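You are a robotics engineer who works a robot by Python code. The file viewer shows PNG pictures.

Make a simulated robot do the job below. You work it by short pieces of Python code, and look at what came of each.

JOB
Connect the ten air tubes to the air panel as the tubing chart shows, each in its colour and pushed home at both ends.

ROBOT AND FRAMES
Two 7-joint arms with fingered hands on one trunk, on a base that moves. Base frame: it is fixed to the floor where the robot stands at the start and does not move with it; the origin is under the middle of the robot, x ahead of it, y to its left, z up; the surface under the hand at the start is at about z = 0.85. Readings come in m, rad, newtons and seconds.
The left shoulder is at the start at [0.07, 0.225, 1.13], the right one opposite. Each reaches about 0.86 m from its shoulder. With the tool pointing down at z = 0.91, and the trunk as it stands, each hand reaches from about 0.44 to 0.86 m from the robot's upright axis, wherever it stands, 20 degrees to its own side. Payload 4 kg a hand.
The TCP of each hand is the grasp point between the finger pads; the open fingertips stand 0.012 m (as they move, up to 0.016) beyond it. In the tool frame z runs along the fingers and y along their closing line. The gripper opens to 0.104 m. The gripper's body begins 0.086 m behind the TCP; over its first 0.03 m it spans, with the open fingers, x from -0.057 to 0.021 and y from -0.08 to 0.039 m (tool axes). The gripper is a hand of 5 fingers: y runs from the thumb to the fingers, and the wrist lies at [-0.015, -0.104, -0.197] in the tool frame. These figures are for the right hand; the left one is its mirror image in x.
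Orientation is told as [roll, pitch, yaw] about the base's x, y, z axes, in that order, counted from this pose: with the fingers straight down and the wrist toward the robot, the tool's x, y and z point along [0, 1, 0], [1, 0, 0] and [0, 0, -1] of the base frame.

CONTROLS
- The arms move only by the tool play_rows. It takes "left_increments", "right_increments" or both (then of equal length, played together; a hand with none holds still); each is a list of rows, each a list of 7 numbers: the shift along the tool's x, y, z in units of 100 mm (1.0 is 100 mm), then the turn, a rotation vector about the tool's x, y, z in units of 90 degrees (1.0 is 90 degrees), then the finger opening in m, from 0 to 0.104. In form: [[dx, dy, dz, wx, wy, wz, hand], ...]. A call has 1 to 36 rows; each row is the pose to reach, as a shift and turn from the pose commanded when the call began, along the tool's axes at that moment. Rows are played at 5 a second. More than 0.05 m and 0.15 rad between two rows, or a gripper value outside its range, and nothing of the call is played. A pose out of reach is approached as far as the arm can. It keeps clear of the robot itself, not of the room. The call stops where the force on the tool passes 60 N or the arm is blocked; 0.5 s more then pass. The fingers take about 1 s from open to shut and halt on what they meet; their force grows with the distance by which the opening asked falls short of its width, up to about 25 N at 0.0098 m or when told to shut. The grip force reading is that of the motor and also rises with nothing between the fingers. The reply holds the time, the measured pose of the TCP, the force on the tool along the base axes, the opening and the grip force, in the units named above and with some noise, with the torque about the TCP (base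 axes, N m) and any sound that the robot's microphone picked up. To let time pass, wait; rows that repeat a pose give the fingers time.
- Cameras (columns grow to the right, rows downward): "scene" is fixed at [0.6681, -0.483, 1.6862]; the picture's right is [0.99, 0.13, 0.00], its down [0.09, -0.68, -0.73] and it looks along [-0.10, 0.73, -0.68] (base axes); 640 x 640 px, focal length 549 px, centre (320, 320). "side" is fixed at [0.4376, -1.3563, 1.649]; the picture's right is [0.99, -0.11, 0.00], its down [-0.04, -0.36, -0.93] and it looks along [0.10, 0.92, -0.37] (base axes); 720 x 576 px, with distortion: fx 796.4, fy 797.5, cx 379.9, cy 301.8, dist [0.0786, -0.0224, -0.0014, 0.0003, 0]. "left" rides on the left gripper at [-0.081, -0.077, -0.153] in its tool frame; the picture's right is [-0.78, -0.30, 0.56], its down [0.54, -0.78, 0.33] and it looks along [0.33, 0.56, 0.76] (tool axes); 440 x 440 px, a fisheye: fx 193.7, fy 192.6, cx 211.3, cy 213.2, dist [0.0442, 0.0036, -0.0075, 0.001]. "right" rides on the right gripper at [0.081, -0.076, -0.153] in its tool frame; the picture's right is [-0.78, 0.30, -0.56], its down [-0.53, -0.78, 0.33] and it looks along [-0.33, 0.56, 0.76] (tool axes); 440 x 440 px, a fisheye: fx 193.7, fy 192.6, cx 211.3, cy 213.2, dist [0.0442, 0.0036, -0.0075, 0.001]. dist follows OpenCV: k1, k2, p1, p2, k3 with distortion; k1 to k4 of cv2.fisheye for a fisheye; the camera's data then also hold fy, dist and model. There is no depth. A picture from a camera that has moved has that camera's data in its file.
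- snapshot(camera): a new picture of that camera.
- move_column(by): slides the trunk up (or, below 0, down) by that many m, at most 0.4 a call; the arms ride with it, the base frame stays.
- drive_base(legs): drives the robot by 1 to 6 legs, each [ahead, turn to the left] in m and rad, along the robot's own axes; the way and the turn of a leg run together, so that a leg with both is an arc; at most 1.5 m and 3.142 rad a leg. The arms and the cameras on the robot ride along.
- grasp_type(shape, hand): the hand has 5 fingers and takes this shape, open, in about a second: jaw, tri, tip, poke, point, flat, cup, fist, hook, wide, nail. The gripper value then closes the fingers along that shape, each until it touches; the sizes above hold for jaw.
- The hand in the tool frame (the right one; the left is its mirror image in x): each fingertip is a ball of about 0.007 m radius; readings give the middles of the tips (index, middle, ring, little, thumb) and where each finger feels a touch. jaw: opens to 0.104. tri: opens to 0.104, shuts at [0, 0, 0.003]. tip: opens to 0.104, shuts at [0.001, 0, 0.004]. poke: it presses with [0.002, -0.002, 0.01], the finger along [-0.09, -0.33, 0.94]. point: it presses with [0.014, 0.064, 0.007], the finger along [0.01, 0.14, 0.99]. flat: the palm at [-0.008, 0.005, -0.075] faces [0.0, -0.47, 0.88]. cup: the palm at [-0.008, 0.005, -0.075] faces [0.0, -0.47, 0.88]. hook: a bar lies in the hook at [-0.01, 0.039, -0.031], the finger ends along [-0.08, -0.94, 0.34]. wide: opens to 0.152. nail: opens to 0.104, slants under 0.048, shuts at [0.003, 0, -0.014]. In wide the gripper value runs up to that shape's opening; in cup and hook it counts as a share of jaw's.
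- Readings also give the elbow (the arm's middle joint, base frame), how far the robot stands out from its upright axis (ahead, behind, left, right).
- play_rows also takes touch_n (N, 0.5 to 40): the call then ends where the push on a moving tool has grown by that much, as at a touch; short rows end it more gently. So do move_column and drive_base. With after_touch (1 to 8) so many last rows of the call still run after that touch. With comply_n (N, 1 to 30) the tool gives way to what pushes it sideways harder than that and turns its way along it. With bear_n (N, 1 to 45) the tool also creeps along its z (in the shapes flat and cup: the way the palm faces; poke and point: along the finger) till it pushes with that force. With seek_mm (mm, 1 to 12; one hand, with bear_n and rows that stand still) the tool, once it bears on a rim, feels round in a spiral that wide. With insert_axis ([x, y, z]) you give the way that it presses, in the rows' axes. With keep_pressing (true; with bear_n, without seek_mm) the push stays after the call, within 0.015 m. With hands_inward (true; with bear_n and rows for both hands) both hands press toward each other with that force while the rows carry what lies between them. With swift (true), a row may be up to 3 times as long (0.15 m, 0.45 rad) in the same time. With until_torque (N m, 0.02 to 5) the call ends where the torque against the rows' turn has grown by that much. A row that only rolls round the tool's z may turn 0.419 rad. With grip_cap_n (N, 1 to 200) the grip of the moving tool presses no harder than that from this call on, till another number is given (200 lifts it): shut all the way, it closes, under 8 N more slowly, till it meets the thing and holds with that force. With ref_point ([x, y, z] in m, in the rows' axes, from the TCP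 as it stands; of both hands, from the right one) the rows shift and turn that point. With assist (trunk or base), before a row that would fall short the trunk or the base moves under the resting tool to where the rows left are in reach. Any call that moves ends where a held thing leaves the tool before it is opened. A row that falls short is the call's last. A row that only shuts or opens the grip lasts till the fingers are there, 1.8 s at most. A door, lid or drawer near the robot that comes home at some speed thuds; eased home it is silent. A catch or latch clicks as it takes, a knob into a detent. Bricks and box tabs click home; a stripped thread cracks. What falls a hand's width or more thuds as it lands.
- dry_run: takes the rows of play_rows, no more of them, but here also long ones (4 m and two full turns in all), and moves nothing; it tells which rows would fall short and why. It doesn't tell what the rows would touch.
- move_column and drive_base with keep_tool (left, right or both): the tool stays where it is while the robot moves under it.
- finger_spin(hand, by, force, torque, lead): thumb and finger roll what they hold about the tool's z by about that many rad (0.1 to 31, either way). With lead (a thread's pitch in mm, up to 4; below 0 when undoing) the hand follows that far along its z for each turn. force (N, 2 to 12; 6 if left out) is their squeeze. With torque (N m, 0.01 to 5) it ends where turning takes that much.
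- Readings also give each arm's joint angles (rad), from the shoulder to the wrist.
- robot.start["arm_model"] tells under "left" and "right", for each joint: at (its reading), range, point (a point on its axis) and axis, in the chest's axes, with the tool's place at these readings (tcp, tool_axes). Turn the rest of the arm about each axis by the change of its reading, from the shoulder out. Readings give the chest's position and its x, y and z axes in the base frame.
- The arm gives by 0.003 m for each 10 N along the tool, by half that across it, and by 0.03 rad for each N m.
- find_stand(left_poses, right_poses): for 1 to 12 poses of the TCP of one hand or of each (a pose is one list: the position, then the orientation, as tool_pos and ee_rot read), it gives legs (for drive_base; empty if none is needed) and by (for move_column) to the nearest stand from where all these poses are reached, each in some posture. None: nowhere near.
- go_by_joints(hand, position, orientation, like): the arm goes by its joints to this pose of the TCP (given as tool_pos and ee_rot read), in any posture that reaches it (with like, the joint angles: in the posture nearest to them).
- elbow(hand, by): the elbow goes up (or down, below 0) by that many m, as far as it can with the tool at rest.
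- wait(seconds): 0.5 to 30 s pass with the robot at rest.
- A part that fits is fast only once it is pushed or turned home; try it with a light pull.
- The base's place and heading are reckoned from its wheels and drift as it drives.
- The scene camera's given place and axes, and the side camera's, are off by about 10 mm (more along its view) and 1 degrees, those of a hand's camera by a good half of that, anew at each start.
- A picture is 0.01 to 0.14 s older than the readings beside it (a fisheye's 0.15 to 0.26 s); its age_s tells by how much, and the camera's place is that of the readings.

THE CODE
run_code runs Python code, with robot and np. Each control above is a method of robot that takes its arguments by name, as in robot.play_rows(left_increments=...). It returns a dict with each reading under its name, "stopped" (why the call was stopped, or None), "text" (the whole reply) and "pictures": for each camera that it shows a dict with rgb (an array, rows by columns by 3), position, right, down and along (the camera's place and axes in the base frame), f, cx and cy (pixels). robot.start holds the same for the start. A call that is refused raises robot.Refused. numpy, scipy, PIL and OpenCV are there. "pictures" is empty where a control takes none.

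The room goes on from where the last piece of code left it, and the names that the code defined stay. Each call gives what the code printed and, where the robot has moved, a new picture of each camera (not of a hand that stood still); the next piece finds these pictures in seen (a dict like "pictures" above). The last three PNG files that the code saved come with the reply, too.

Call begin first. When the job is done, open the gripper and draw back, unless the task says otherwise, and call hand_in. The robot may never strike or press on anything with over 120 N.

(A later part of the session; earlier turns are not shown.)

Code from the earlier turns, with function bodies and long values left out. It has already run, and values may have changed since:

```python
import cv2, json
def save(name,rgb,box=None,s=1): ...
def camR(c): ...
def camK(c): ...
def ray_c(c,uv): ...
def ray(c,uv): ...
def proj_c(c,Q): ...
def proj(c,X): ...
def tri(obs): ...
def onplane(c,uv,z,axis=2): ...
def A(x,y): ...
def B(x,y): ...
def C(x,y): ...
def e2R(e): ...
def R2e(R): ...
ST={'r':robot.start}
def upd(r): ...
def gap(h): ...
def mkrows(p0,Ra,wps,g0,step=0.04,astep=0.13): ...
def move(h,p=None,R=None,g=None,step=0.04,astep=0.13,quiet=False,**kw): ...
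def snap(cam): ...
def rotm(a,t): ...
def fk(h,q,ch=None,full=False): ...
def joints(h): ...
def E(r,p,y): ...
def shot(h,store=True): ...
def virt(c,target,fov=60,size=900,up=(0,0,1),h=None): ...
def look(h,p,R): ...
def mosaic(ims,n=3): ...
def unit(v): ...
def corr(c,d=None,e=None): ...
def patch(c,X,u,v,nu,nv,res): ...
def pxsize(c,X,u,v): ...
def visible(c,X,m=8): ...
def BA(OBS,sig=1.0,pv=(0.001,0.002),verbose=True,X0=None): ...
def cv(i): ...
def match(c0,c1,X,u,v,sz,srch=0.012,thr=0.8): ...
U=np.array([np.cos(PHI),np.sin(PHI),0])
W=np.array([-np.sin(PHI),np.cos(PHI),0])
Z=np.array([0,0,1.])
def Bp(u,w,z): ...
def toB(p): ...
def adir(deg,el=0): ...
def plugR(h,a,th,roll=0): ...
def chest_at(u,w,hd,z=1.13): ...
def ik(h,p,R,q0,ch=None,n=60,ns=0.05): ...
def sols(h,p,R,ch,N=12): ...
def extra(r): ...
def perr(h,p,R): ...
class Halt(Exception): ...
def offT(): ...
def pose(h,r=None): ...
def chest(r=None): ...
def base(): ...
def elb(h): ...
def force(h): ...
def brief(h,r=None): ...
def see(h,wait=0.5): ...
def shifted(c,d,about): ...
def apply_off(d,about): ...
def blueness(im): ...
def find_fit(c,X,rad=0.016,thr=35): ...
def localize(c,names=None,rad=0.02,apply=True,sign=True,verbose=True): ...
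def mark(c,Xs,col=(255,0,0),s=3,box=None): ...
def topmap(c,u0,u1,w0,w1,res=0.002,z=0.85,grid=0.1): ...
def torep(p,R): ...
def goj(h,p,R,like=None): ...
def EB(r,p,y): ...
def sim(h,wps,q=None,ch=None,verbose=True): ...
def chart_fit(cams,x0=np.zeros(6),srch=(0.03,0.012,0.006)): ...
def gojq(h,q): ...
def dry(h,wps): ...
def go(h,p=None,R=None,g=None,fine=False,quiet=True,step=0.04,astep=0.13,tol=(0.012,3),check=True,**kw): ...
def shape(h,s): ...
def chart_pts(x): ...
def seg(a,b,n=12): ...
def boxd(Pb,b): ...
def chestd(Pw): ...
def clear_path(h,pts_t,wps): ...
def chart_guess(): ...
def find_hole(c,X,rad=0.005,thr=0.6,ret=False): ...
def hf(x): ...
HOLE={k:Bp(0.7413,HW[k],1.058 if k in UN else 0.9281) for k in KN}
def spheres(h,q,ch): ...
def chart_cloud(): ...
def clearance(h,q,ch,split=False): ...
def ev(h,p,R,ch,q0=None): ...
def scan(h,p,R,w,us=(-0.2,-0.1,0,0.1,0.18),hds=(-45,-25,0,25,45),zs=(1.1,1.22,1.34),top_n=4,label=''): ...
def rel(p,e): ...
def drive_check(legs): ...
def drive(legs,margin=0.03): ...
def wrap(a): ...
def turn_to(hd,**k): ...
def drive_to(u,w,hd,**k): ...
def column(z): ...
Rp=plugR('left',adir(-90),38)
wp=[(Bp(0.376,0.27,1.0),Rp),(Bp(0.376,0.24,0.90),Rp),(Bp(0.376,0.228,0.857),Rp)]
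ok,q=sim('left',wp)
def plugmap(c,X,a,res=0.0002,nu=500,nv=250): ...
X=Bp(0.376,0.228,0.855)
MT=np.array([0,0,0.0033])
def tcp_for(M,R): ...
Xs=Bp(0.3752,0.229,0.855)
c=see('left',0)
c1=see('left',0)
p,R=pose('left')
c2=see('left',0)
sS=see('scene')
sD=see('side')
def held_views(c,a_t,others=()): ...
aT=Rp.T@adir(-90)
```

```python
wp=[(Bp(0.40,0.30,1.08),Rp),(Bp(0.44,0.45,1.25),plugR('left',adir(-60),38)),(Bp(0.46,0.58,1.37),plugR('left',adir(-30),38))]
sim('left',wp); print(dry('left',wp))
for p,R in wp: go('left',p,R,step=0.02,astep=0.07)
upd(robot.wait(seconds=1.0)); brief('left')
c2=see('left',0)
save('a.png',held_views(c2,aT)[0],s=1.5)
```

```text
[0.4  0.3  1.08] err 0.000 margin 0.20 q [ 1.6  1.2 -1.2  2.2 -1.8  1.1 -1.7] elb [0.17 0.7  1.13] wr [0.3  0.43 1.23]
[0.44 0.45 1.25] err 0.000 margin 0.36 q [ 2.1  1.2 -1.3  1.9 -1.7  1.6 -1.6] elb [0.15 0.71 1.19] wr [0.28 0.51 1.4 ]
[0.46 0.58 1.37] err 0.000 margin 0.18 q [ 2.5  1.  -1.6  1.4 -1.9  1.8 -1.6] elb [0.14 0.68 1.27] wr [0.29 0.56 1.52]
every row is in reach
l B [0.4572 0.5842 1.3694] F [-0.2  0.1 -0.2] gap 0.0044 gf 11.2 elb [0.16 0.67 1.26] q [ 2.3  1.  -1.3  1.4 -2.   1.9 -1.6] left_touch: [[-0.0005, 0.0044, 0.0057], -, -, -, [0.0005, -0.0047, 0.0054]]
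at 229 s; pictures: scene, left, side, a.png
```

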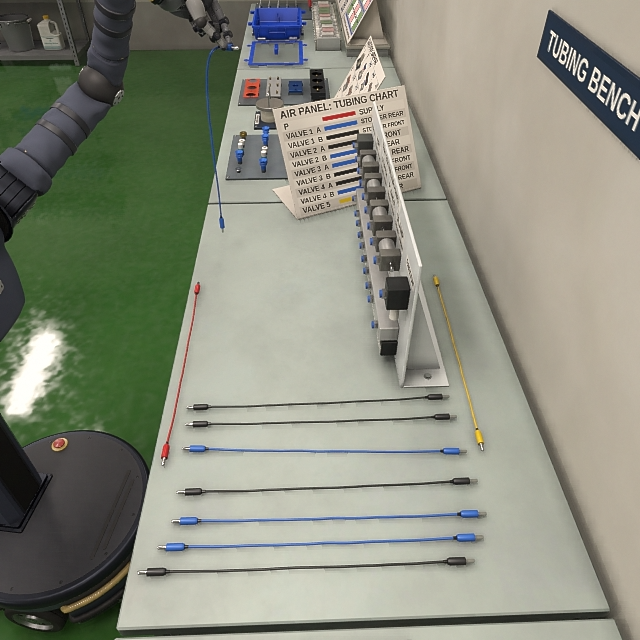

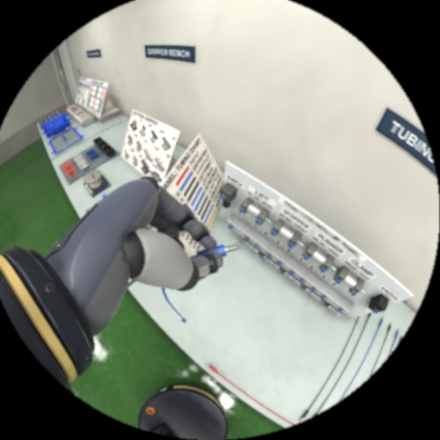

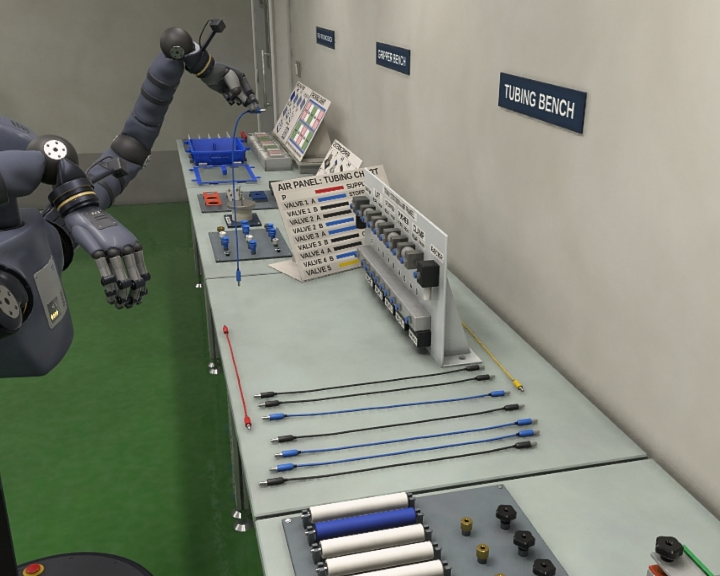

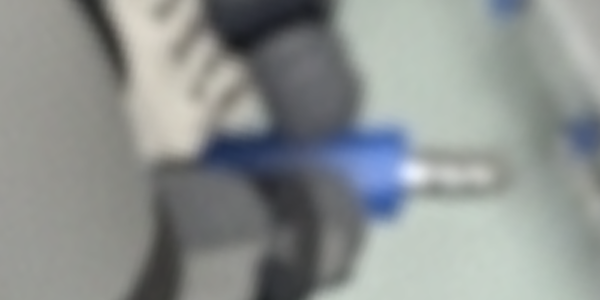

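```python
def zoom(c,M,res=0.00015,n=480,m=320,right=None):
    z=unit(M-c['position'])
    x=unit(np.cross(z,Z)) if right is None else unit(right-z*(right@z))
    y=np.cross(z,x); d=np.linalg.norm(M-c['position'])
    v=dict(position=c['position'],right=x,down=y,along=z,f=d/res,cx=(n-1)/2,cy=(m-1)/2)
    v['rgb']=patch(c,M,x,y,n,m,res); return v
def draw(v,segs,col=(255,0,0)):
    im=v['rgb'].copy()
    for a,b in segs:
        p1=proj(v,np.array(a));p2=proj(v,np.array(b)); cv2.line(im,tuple(np.round(p1*4).astype(int)),tuple(np.round(p2*4).astype(int)),col,1,cv2.LINE_AA,2)
    return im
def plug_outline(v,F,a):
    z=unit(F-v['position']); s=unit(np.cross(a,z))
    pts_=[(-0.028,0.003),(-0.024,0.005),(0,0.005),(0,0.0025),(0.012,0.0025),(0.014,0.001)]
    pl=[F+a*t+s*r for t,r in pts_]+[F+a*t-s*r for t,r in pts_[::-1]]
    return list(zip(pl[:-1],pl[1:]))
sS=see('scene'); sD=see('side')
p,R=pose('left'); M=p+R@MT; a=R@aT
vs=[zoom(c2,M,right=a),zoom(sS,M),zoom(sD,M)]
save('a.png',np.vstack([np.hstack([v['rgb'] for v in vs]),np.hstack([draw(v,plug_outline(v,M+a*0.013,a)) for v in vs])]))
```

```text
at 231 s; pictures: a.png
```

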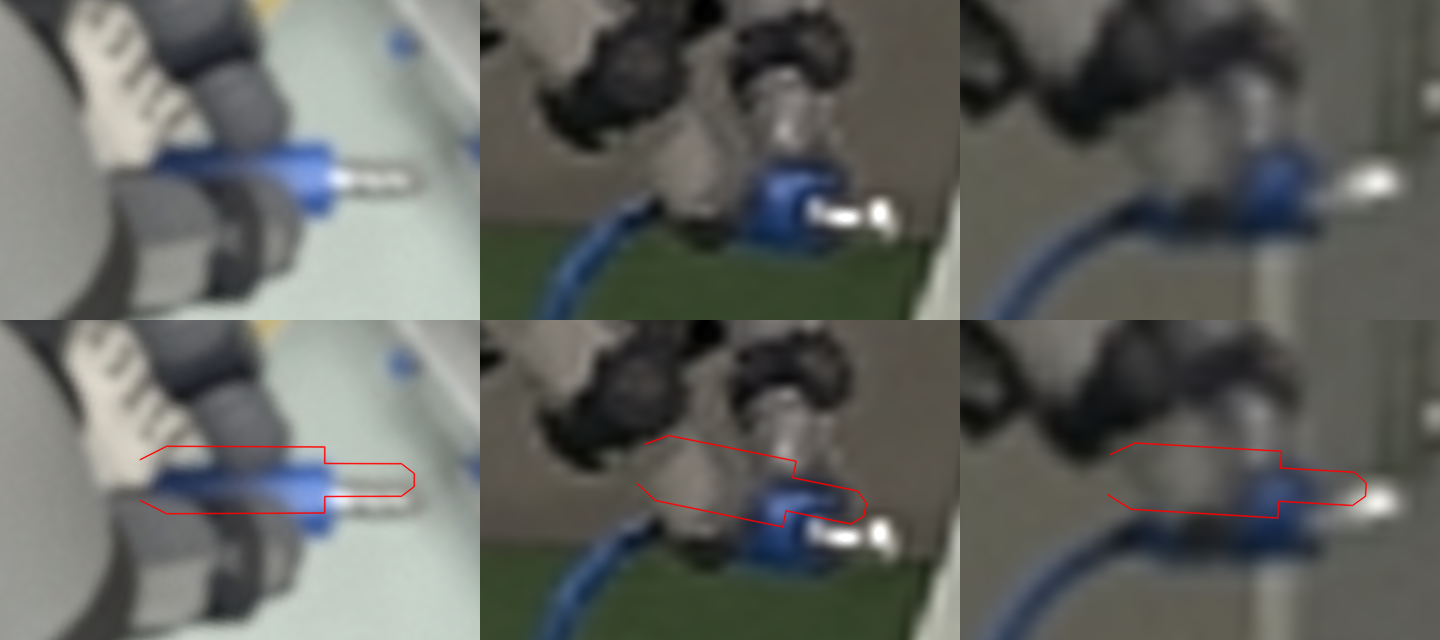

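```python
drive([(0.14,0)]); turn_to(-22); column(1.2)
cL=localize(see('left'),rad=0.02); print(base()); brief('left')
def lay_path(k,ang=45,th=38,L=0.44):
    e=HOLE[k]-U*0.055; t0=e-adir(ang)*(L-0.04); t0[2]=0.85
    pts_=[(0.02,0.50,25),(0.04,0.46,30),(0.10,0.40,35),(0.21,0.29,35),(0.32,0.18,20)]
    wp=[(t0+adir(ang)*s+Z*hh,plugR('left',adir(a),th)) for s,hh,a in pts_]
    return wp+[(e+Z*0.01,plugR('left',U,th))]
wp=lay_path('1A')
ok,q=sim('left',wp); print(clearance('left',q,chest()),dry('left',wp))
```

```text
base [-0.117  0.214 -8.949] stopped in leg 1: the held thing left the tool; the commanded pose is now the measured one (np.float64(0.288), 'base', 'leg')
Traceback (most recent call last):
  File "code45", line 2, in <module>
    drive([(0.14,0)]); turn_to(-22); column(1.2)
    ~~~~~^^^^^^^^^^^^
  File "code39", line 23, in drive
    if r['stopped']: raise Halt(r['stopped'])
                     ^^^^^^^^^^^^^^^^^^^^^^^^
Halt: stopped in leg 1: the held thing left the tool; the commanded pose is now the measured one
at 236 s; pictures: scene, left, side
```

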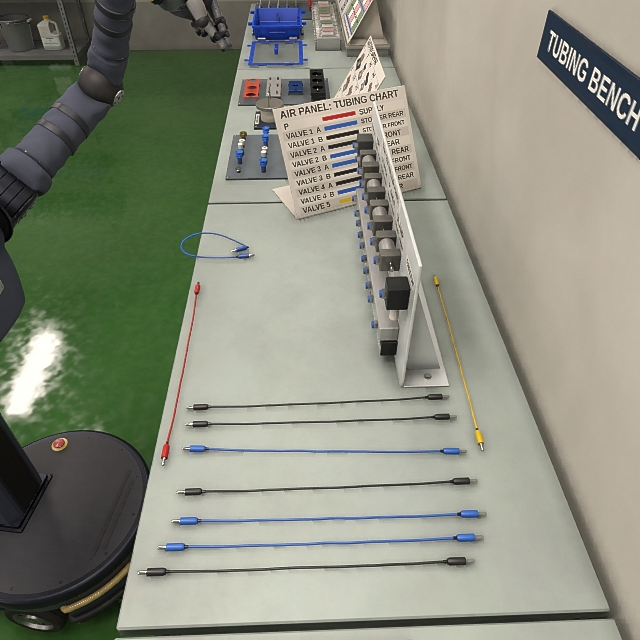

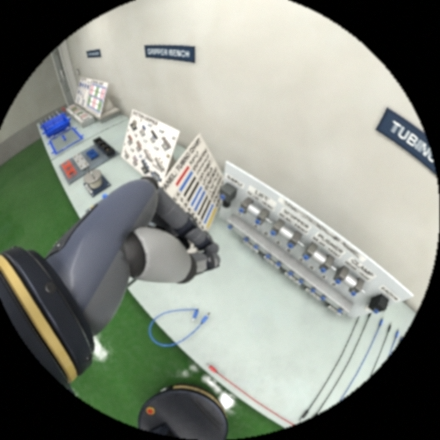

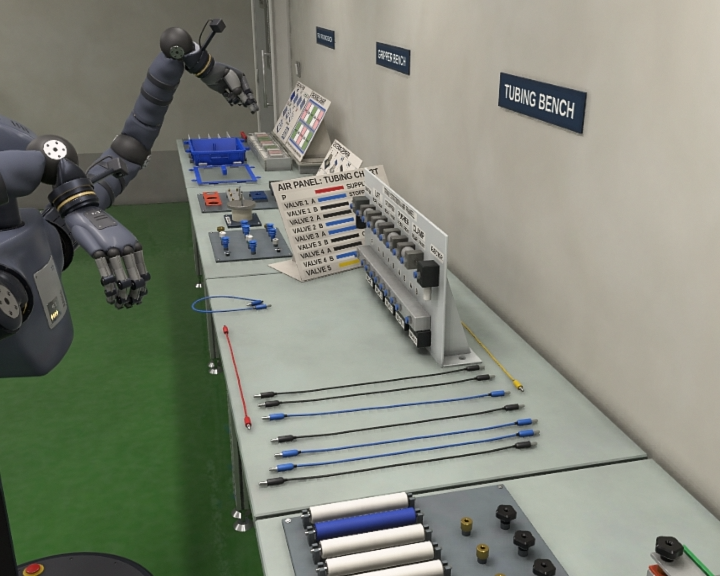

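```python
shape('left','nail'); go('left',g=0.022)
go('left',Bp(0.42,0.62,1.0),plugR('left',adir(-20),10),quiet=False)
c=see('left'); sS=see('scene')
print(ST['r']['left_fingertips'],gap('left'))
save('a.png',np.hstack([topmap(c,0.22,0.52,0.48,0.76,0.0005,0.855,0.05),topmap(sS,0.22,0.52,0.48,0.76,0.0005,0.855,0.05)]))
```

```text
l B [0.4187 0.6199 0.9998] F [ 0.4 -0.8  0. ] gap 0.0215 gf 0.0 elb [0.1  0.74 1.14] q [ 1.7  1.4 -1.5  2.  -2.1  1.8 -1.2]
[[-0.0028, 0.0183, -0.0128], [0.0094, -0.0037, -0.0469], [0.0248, -0.0075, -0.0552], [0.0358, -0.0093, -0.0612], [-0.0027, -0.0187, -0.0148]] 0.0215
at 244 s; pictures: scene, left, side, a.png
```

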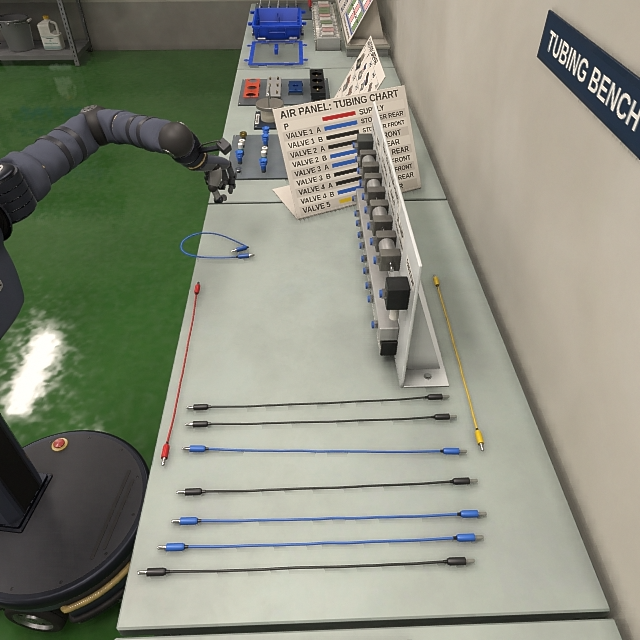

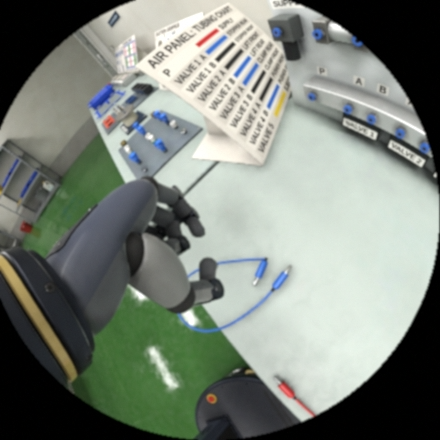

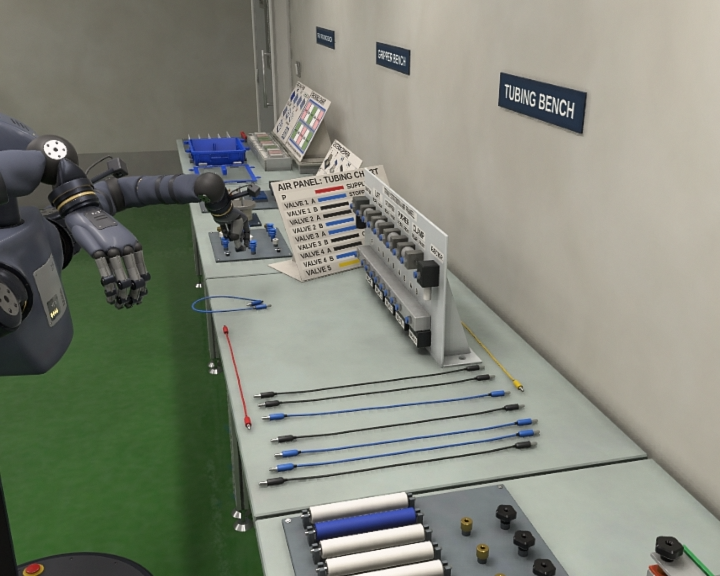

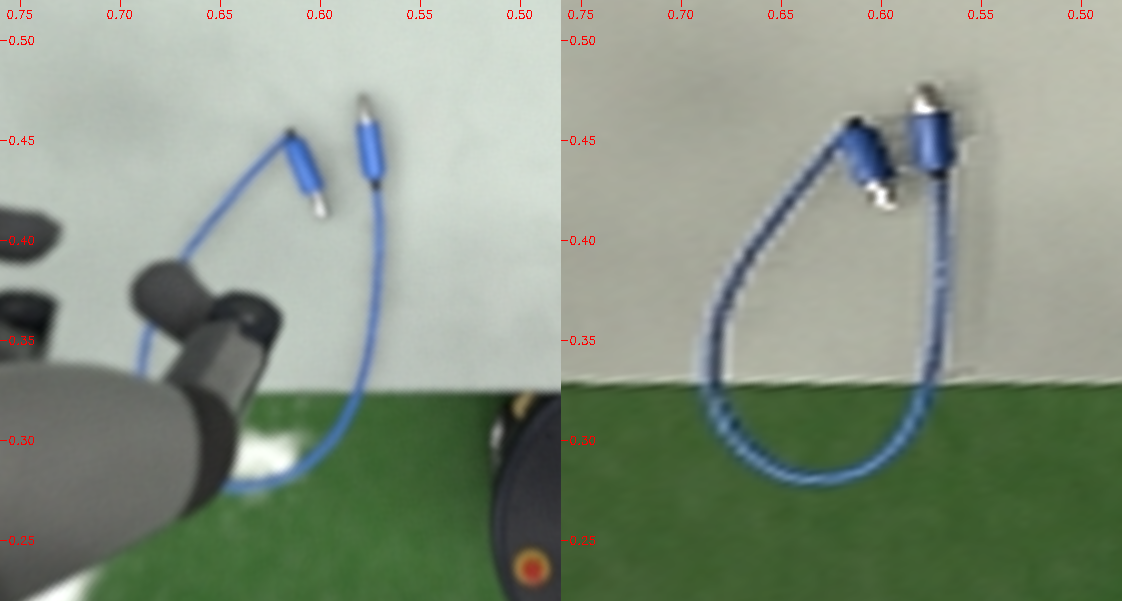

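```python
def mtool(h,shp=None):
    s=shp or ST['r'][h+'_shape']
    return np.array([0.003*(1 if h=='right' else -1),0,-0.0137]) if s=='nail' else np.array([0,0,0.0033])
def tcp_for(M,R,h='left'): return M-R@mtool(h)
Xs=Bp(0.444,0.5745,0.855); a0=adir(9); Rp=plugR('left',a0,30)
go('left',tcp_for(Xs+Z*0.05,Rp),Rp,g=0.02)
go('left',tcp_for(Xs+Z*0.022,Rp),Rp,fine=True,quiet=False)
c=see('left',0.5)
r=move('left',tcp_for(Xs-Z*0.004,Rp),Rp,step=0.001,touch_n=2.5)
upd(robot.wait(seconds=0.5)); brief('left')
p,R=pose('left'); print('tips B',toB(p+np.array(ST['r']['left_fingertips'])[[0,4]]@R.T))
c1=see('left',0); sS=see('scene'); sD=see('side')
save('a.png',np.hstack([zoom(c1,Xs,right=a0,res=0.0002)['rgb'],zoom(sS,Xs,res=0.0002)['rgb'],zoom(sD,Xs,res=0.0002)['rgb']]))
```

```text
l B [0.4485 0.576  0.8634] F [ 0.1  0.1 -0.5] gap 0.0207 gf 0.1 elb [0.17 0.7  1.1 ] q [ 1.4  1.2 -1.7  2.  -2.4  1.8 -0.2]
l B [0.4494 0.5764 0.8533] F [ 0.2  0.4 -0.6] gap 0.0205 gf 0.1 elb [0.18 0.7  1.1 ] q [ 1.4  1.2 -1.7  2.  -2.4  1.8 -0.2] stopped in row 12 (left hand): the force on the tool changed by as much as was asked; the commanded pose now lies on the row's line, as far along as the tool got
l B [0.4495 0.5764 0.8533] F [-0.   0.1  0.5] gap 0.0205 gf 0.0 elb [0.18 0.7  1.1 ] q [ 1.4  1.2 -1.7  2.  -2.4  1.8 -0.2]
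tips B [[0.4422 0.5931 0.8658]
 [0.4474 0.5572 0.8675]]
at 253 s; pictures: scene, left, side, a.png
```

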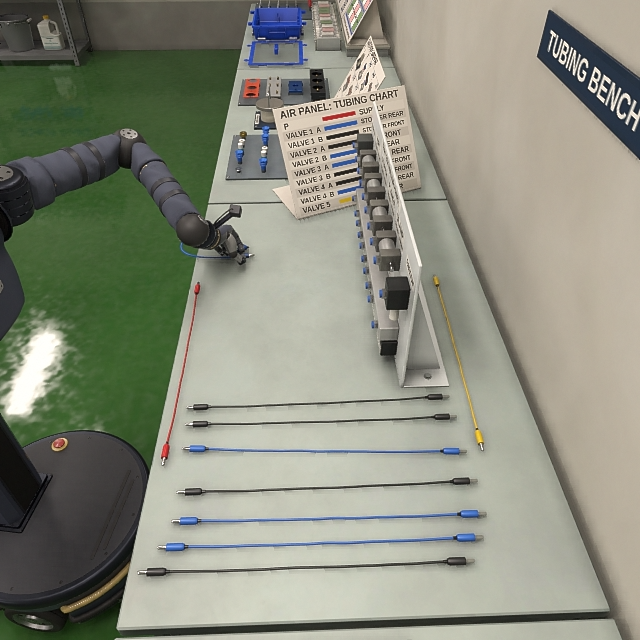

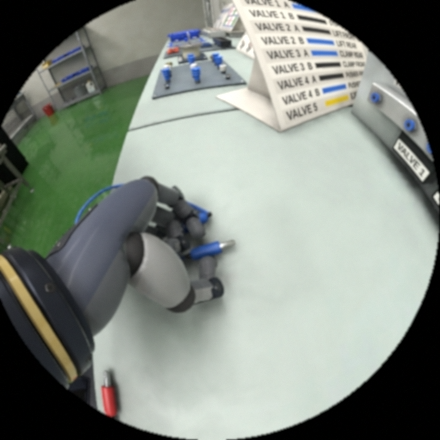

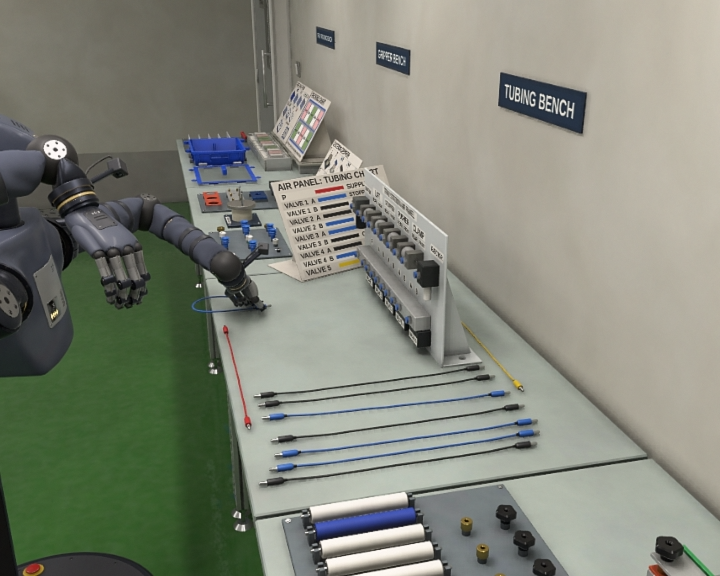

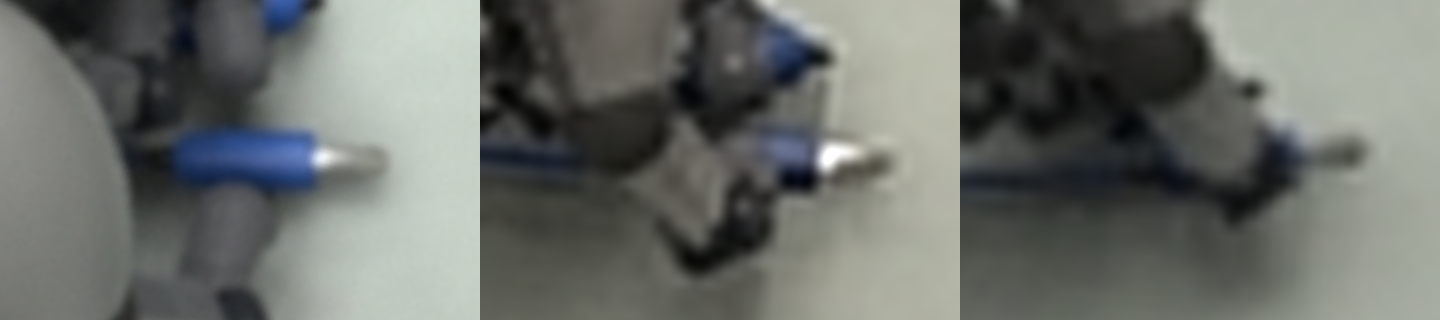

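```python
def tipsB(h):
    p,R=pose(h); return toB(p+np.array(ST['r'][h+'_fingertips'])[[0,4]]@R.T)
r=move('left',tcp_for(Xs-Z*0.002,Rp),Rp,step=0.001,touch_n=4)
upd(robot.wait(seconds=0.5)); brief('left'); print(tipsB('left'))
c1=see('left',0); sS=see('scene'); sD=see('side')
save('a.png',np.hstack([zoom(c1,Xs,right=a0,res=0.0002)['rgb'],zoom(sS,Xs,res=0.0002)['rgb'],zoom(sD,Xs,res=0.0002)['rgb']]))
```

```text
l B [0.4486 0.576  0.8526] F [-0.8  0.6  2.2] gap 0.0206 gf 0.0 elb [0.18 0.7  1.09] q [ 1.4  1.2 -1.7  2.  -2.4  1.8 -0.2] left_touch: [[0.0032, 0.0329, -0.0156], -, -, -, -] stopped in row 5 (left hand): the force on the tool changed by as much as was asked; the commanded pose now lies on the row's line, as far along as the tool got
l B [0.4483 0.5747 0.853 ] F [-0.3  0.   1.1] gap 0.0195 gf 0.1 elb [0.18 0.7  1.09] q [ 1.4  1.2 -1.7  2.  -2.4  1.8 -0.2] left_touch: [[0.0027, 0.0336, -0.0181], -, -, -, -]
[[0.4419 0.5906 0.8656]
 [0.4454 0.5557 0.8669]]
at 255 s; pictures: scene, side, a.png
```

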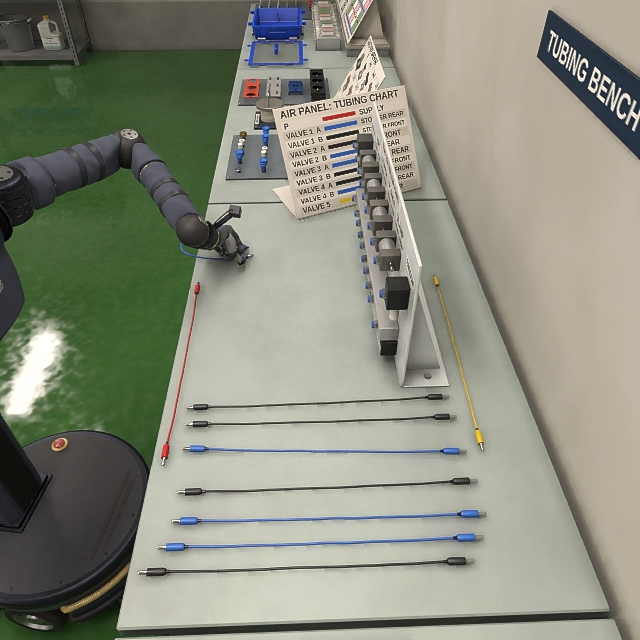

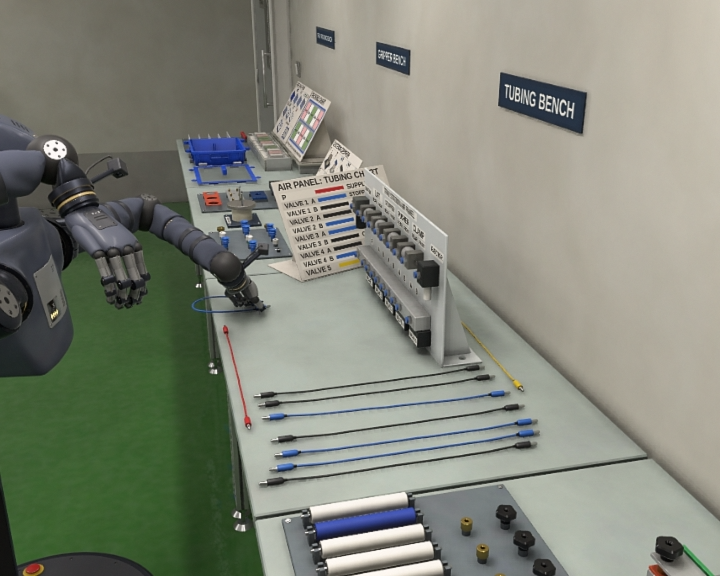

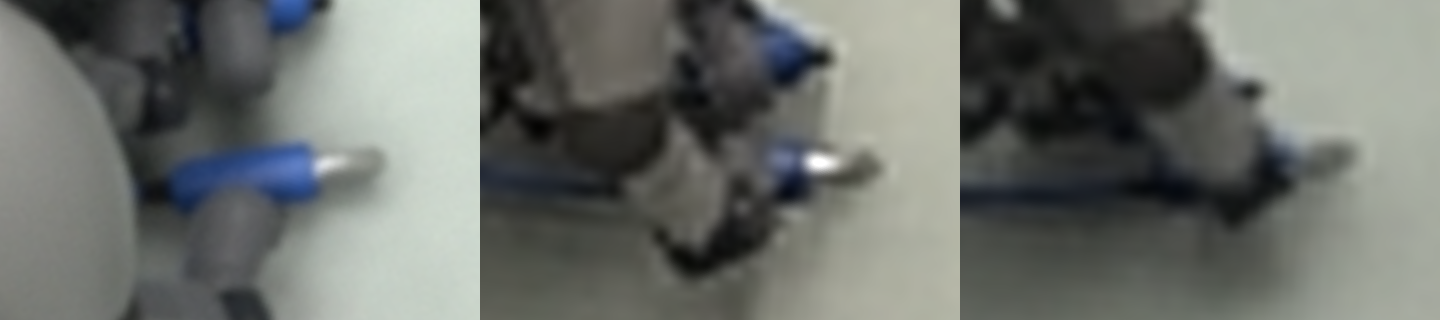

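```python
p,R=pose('left'); go('left',p+Z*0.06,step=0.01)
shape('left','tip')
Xs=Bp(0.444,0.5715,0.855); a0=adir(14); Rp=plugR('left',a0,20)
go('left',tcp_for(Xs+Z*0.04,Rp),Rp,g=0.02); go('left',tcp_for(Xs+Z*0.016,Rp),Rp,fine=True)
r=move('left',tcp_for(Xs-Z*0.002,Rp),Rp,step=0.001,touch_n=4); print(tipsB('left'))
p,R=pose('left'); move('left',p-Z*0.001,Rp,quiet=True); upd(robot.wait(seconds=0.5)); brief('left'); print(tipsB('left'))
go('left',g=0.0,grip_cap_n=6); upd(robot.wait(seconds=0.5)); brief('left'); print(tipsB('left'))
ims=[]
def strip(h,a_t,res=0.00015):
    c=see(h,0); p,R=pose(h); M=p+R@mtool(h)
    return np.hstack([zoom(c,M,right=R@a_t,res=res)['rgb'],zoom(see('scene'),M,res=res)['rgb'],zoom(see('side'),M,res=res)['rgb']])
aT=Rp.T@a0
ims.append(strip('left',aT))
p,R=pose('left'); go('left',p+Z*0.012,step=0.004); go('left',Bp(0.58,0.50,0.872),plugR('left',adir(0),20),step=0.015)
upd(robot.wait(seconds=0.5)); brief('left'); ims.append(strip('left',aT))
upd(robot.wait(seconds=20)); brief('left'); ims.append(strip('left',aT))
save('a.png',np.vstack(ims))
```

```text
l B [0.4439 0.5723 0.8633] F [ 0.4 -0.4  1.4] gap 0.0204 gf 0.2 elb [0.2  0.68 1.1 ] q [ 1.4  1.1 -1.6  1.9 -2.2  1.9 -0.3] left_touch: [-, -, -, -, [0.0057, -0.0195, 0.0111]] stopped in row 17 (left hand): the force on the tool changed by as much as was asked; the commanded pose now lies on the row's line, as far along as the tool got
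[[0.4416 0.5887 0.8604]
 [0.4497 0.5551 0.8606]]
l B [0.4435 0.5721 0.8637] F [-0.1 -0.6  4.6] gap 0.0172 gf 0.1 elb [0.19 0.68 1.1 ] q [ 1.4  1.1 -1.6  1.9 -2.2  1.9 -0.3] left_touch: [-, -, -, -, [0.0064, -0.0207, 0.012]]
[[0.4411 0.5886 0.8607]
 [0.4496 0.5548 0.8602]]
l B [0.443  0.5728 0.8626] F [ 0.4 -0.7  3. ] gap 0.0081 gf 6.0 elb [0.19 0.68 1.1 ] q [ 1.4  1.1 -1.6  1.9 -2.2  1.9 -0.3] left_touch: [[-0.0003, 0.0058, 0.0049], -, -, -, [0.0007, -0.008, 0.0062]]
[[0.4429 0.5824 0.8589]
 [0.4468 0.5619 0.8593]]
l B [0.5807 0.4971 0.8712] F [ 0.2  0.1 -0.2] gap 0.0072 gf 3.0 elb [0.27 0.6  1.1 ] q [ 1.5  0.8 -1.6  1.4 -2.3  1.7 -0.7] left_touch: [[0.0001, 0.0054, 0.0066], -, -, -, [0.0006, -0.005, 0.0051]]
l B [0.5805 0.4984 0.8709] F [ 0.1 -0.  -0.1] gap 0.0069 gf 3.1 elb [0.27 0.6  1.1 ] q [ 1.5  0.8 -1.6  1.4 -2.3  1.7 -0.7] left_touch: [[0.0003, 0.0045, 0.0052], -, -, -, [0.0002, -0.0045, 0.005]]
at 292 s; pictures: scene, left, side, a.png
```

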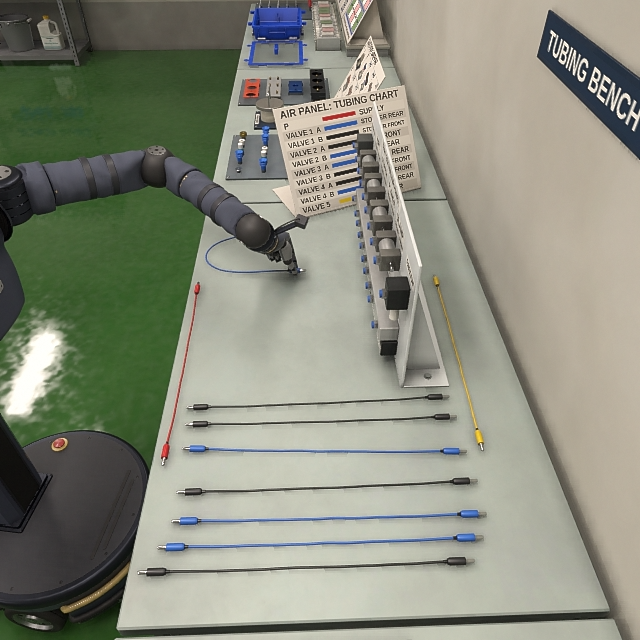

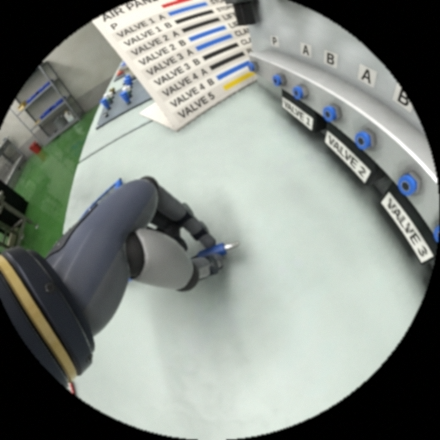

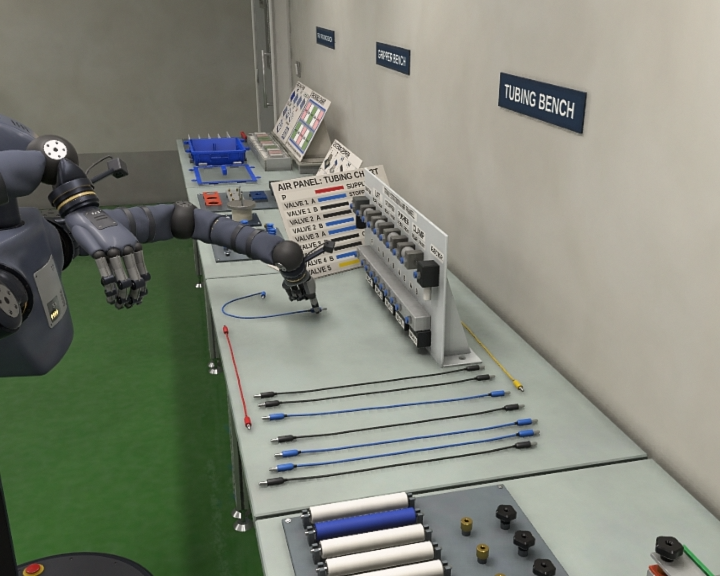

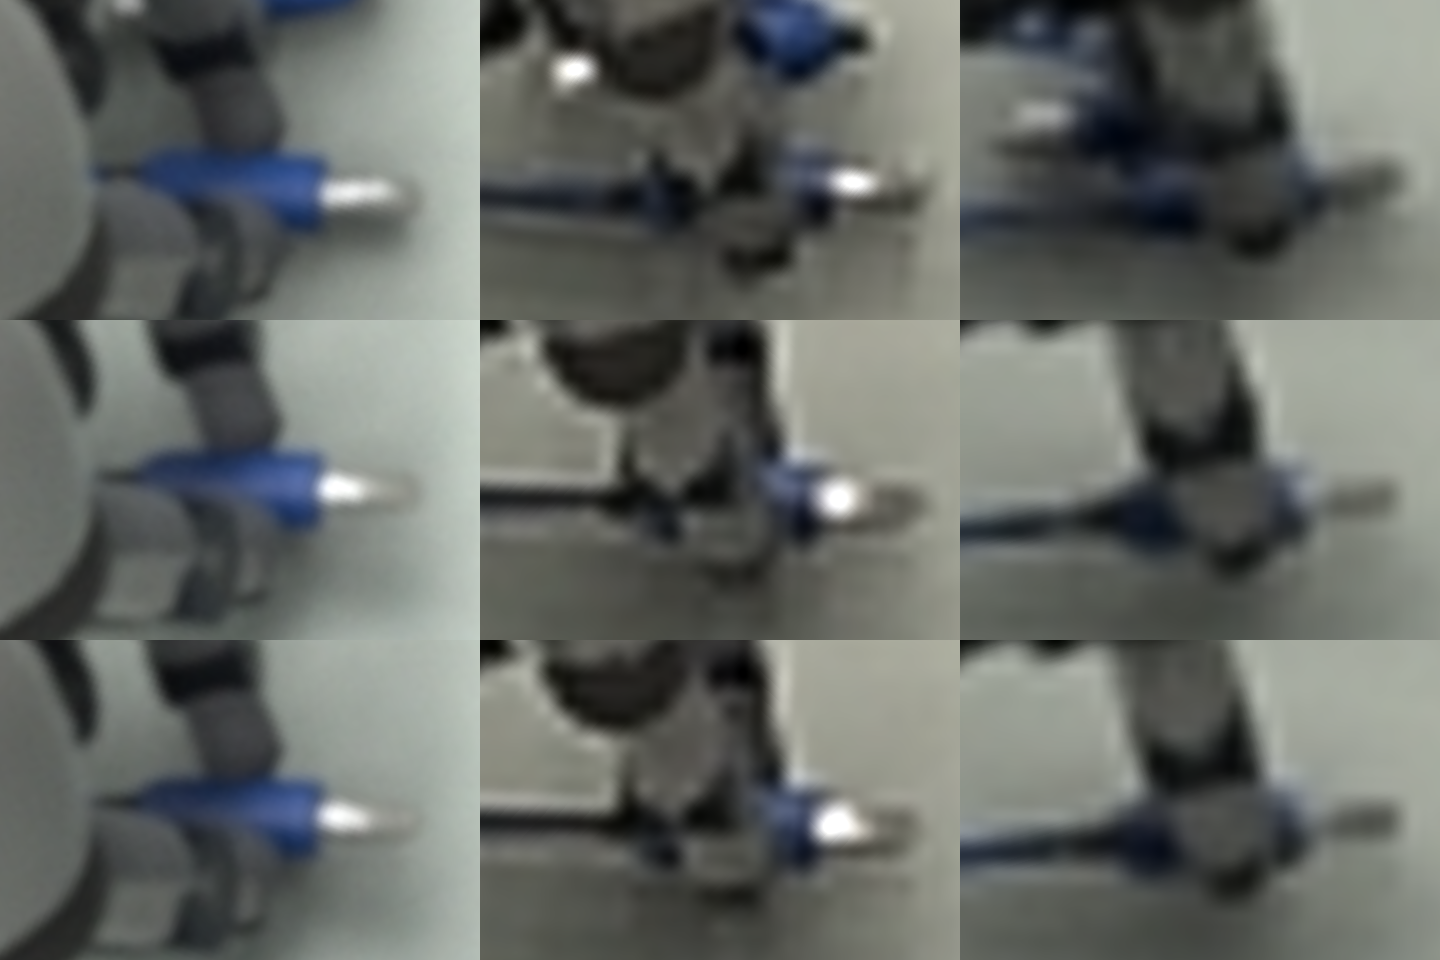

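```python
p,R=pose('left'); go('left',p-Z*0.008,step=0.002); go('left',g=0.02)
p,R=pose('left'); go('left',p+Z*0.06,step=0.01); shape('left','nail')
Xs=Bp(0.583,0.496,0.855); a0=adir(-4); Rp=plugR('left',a0,30)
go('left',tcp_for(Xs+Z*0.05,Rp),Rp,g=0.02); go('left',tcp_for(Xs+Z*0.02,Rp),Rp,fine=True)
c=see('left'); save('b.png',np.hstack([topmap(c,0.55,0.62,0.46,0.53,0.0002,0.855,0.02),topmap(see('scene'),0.55,0.62,0.46,0.53,0.0002,0.855,0.02)]))
r=move('left',tcp_for(Xs-Z*0.002,Rp),Rp,step=0.001,touch_n=4); upd(robot.wait(seconds=0.5)); brief('left'); print(tipsB('left'))
aT=Rp.T@a0
save('a.png',strip('left',aT,0.0002))
```

```text
l B [0.5878 0.4958 0.846 ] F [-1.3 -0.1  1.7] gap 0.0203 gf 0.1 elb [0.26 0.62 1.08] q [ 1.4  0.8 -1.7  1.5 -2.5  1.6 -0.5] left_touch: [-, [0.0106, 0.0031, -0.0248], -, -, -] stopped in row 22 (left hand): the force on the tool changed by as much as was asked; the commanded pose now lies on the row's line, as far along as the tool got
l B [0.5878 0.4957 0.8461] F [-0.4  0.1  1.7] gap 0.0203 gf 0.0 elb [0.26 0.62 1.08] q [ 1.4  0.8 -1.7  1.5 -2.5  1.6 -0.5] left_touch: [-, [0.0099, 0.0022, -0.0237], -, -, -]
[[0.5846 0.5142 0.86  ]
 [0.5814 0.4783 0.8598]]
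at 307 s; pictures: scene, left, side, b.png, a.png
```

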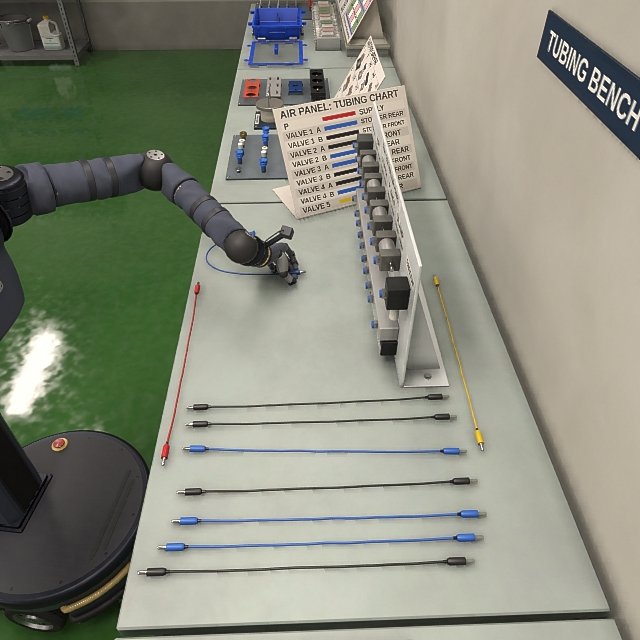

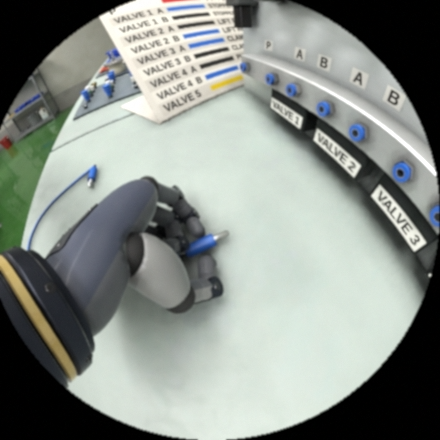

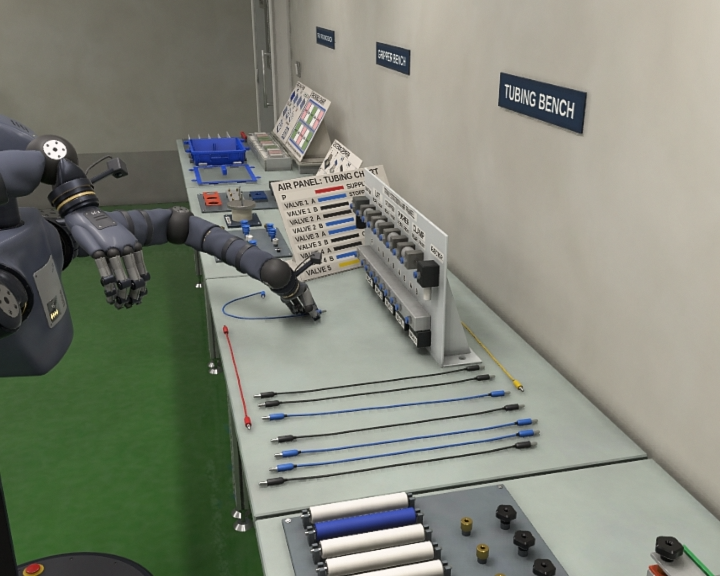

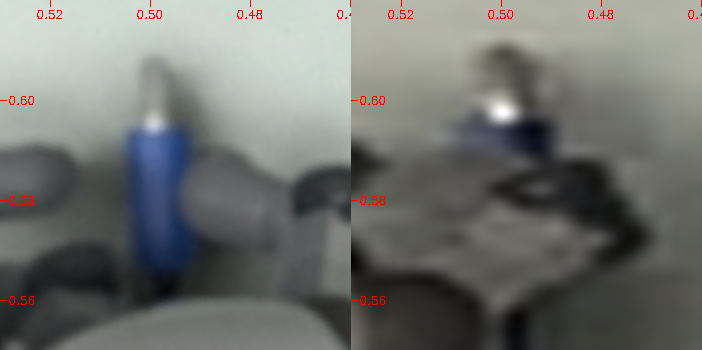

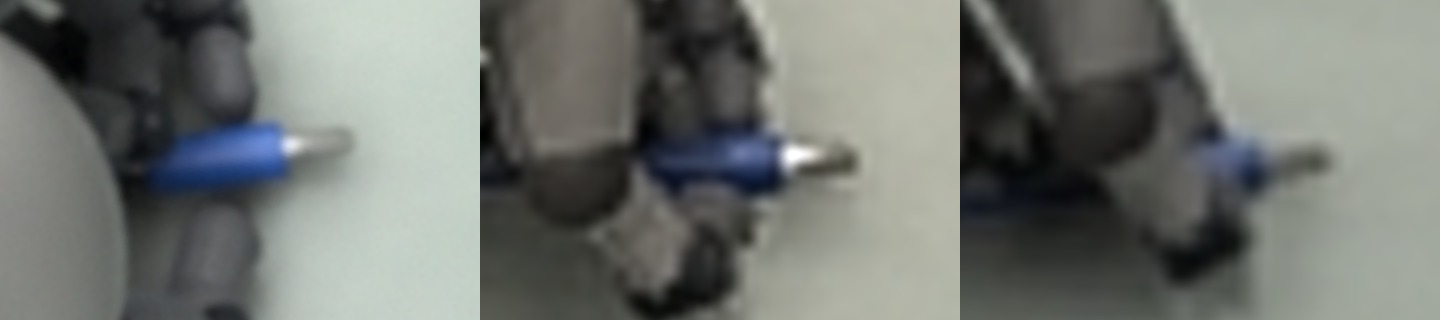

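```python
p,R=pose('left'); go('left',p+Z*0.012,step=0.004)
a0=adir(4); Xs=Bp(0.578,0.4975,0.855)-a0*0.004; Rp=plugR('left',a0,26); aT=Rp.T@a0
go('left',tcp_for(Xs+Z*0.016,Rp),Rp,fine=True)
r=move('left',tcp_for(Xs-Z*0.003,Rp),Rp,step=0.001,touch_n=4.5); upd(robot.wait(seconds=0.5)); brief('left'); print(tipsB('left'))
ims=[strip('left',aT,0.0002)]
go('left',g=0.0,grip_cap_n=6); upd(robot.wait(seconds=0.5)); brief('left'); print(tipsB('left'))
ims.append(strip('left',aT,0.0002))
p,R=pose('left'); go('left',p+Z*0.015,step=0.004); upd(robot.wait(seconds=0.5)); brief('left')
ims.append(strip('left',aT,0.0002))
save('a.png',np.vstack(ims))
```

```text
l B [0.5764 0.4985 0.8436] F [-1.  -1.   1.1] gap 0.02 gf 0.1 elb [0.26 0.6  1.08] q [ 1.4  0.8 -1.6  1.4 -2.4  1.7 -0.5] left_touch: [-, -, -, -, [0.0023, -0.02, -0.0068]] stopped in row 17 (left hand): the force on the tool changed by as much as was asked; the commanded pose now lies on the row's line, as far along as the tool got
l B [0.5765 0.4988 0.8434] F [-0.4 -0.1  1. ] gap 0.0203 gf 0.0 elb [0.26 0.6  1.08] q [ 1.4  0.8 -1.6  1.4 -2.4  1.7 -0.5] left_touch: [[0.0024, 0.0208, -0.0085], -, -, -, [0.0017, -0.0196, -0.0068]]
[[0.5719 0.5161 0.8576]
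 [0.5741 0.4803 0.8581]]
l B [0.5772 0.4982 0.8429] F [-0.1 -0.   1.1] gap 0.0082 gf 6.3 elb [0.26 0.6  1.08] q [ 1.4  0.8 -1.6  1.4 -2.4  1.7 -0.5] left_touch: [[-0.0027, 0.0037, -0.0131], -, -, -, [-0.0022, -0.0073, -0.0139]]
[[0.5731 0.5067 0.8576]
 [0.5739 0.4851 0.858 ]]
l B [0.5761 0.4965 0.859 ] F [-0.2 -0.3 -0.3] gap 0.0065 gf 6.4 elb [0.27 0.6  1.09] q [ 1.4  0.8 -1.6  1.4 -2.4  1.7 -0.5] left_touch: [[-0.0031, 0.0041, -0.0136], -, -, -, [-0.002, -0.0073, -0.0138]]
at 317 s; pictures: scene, left, side, a.png
```

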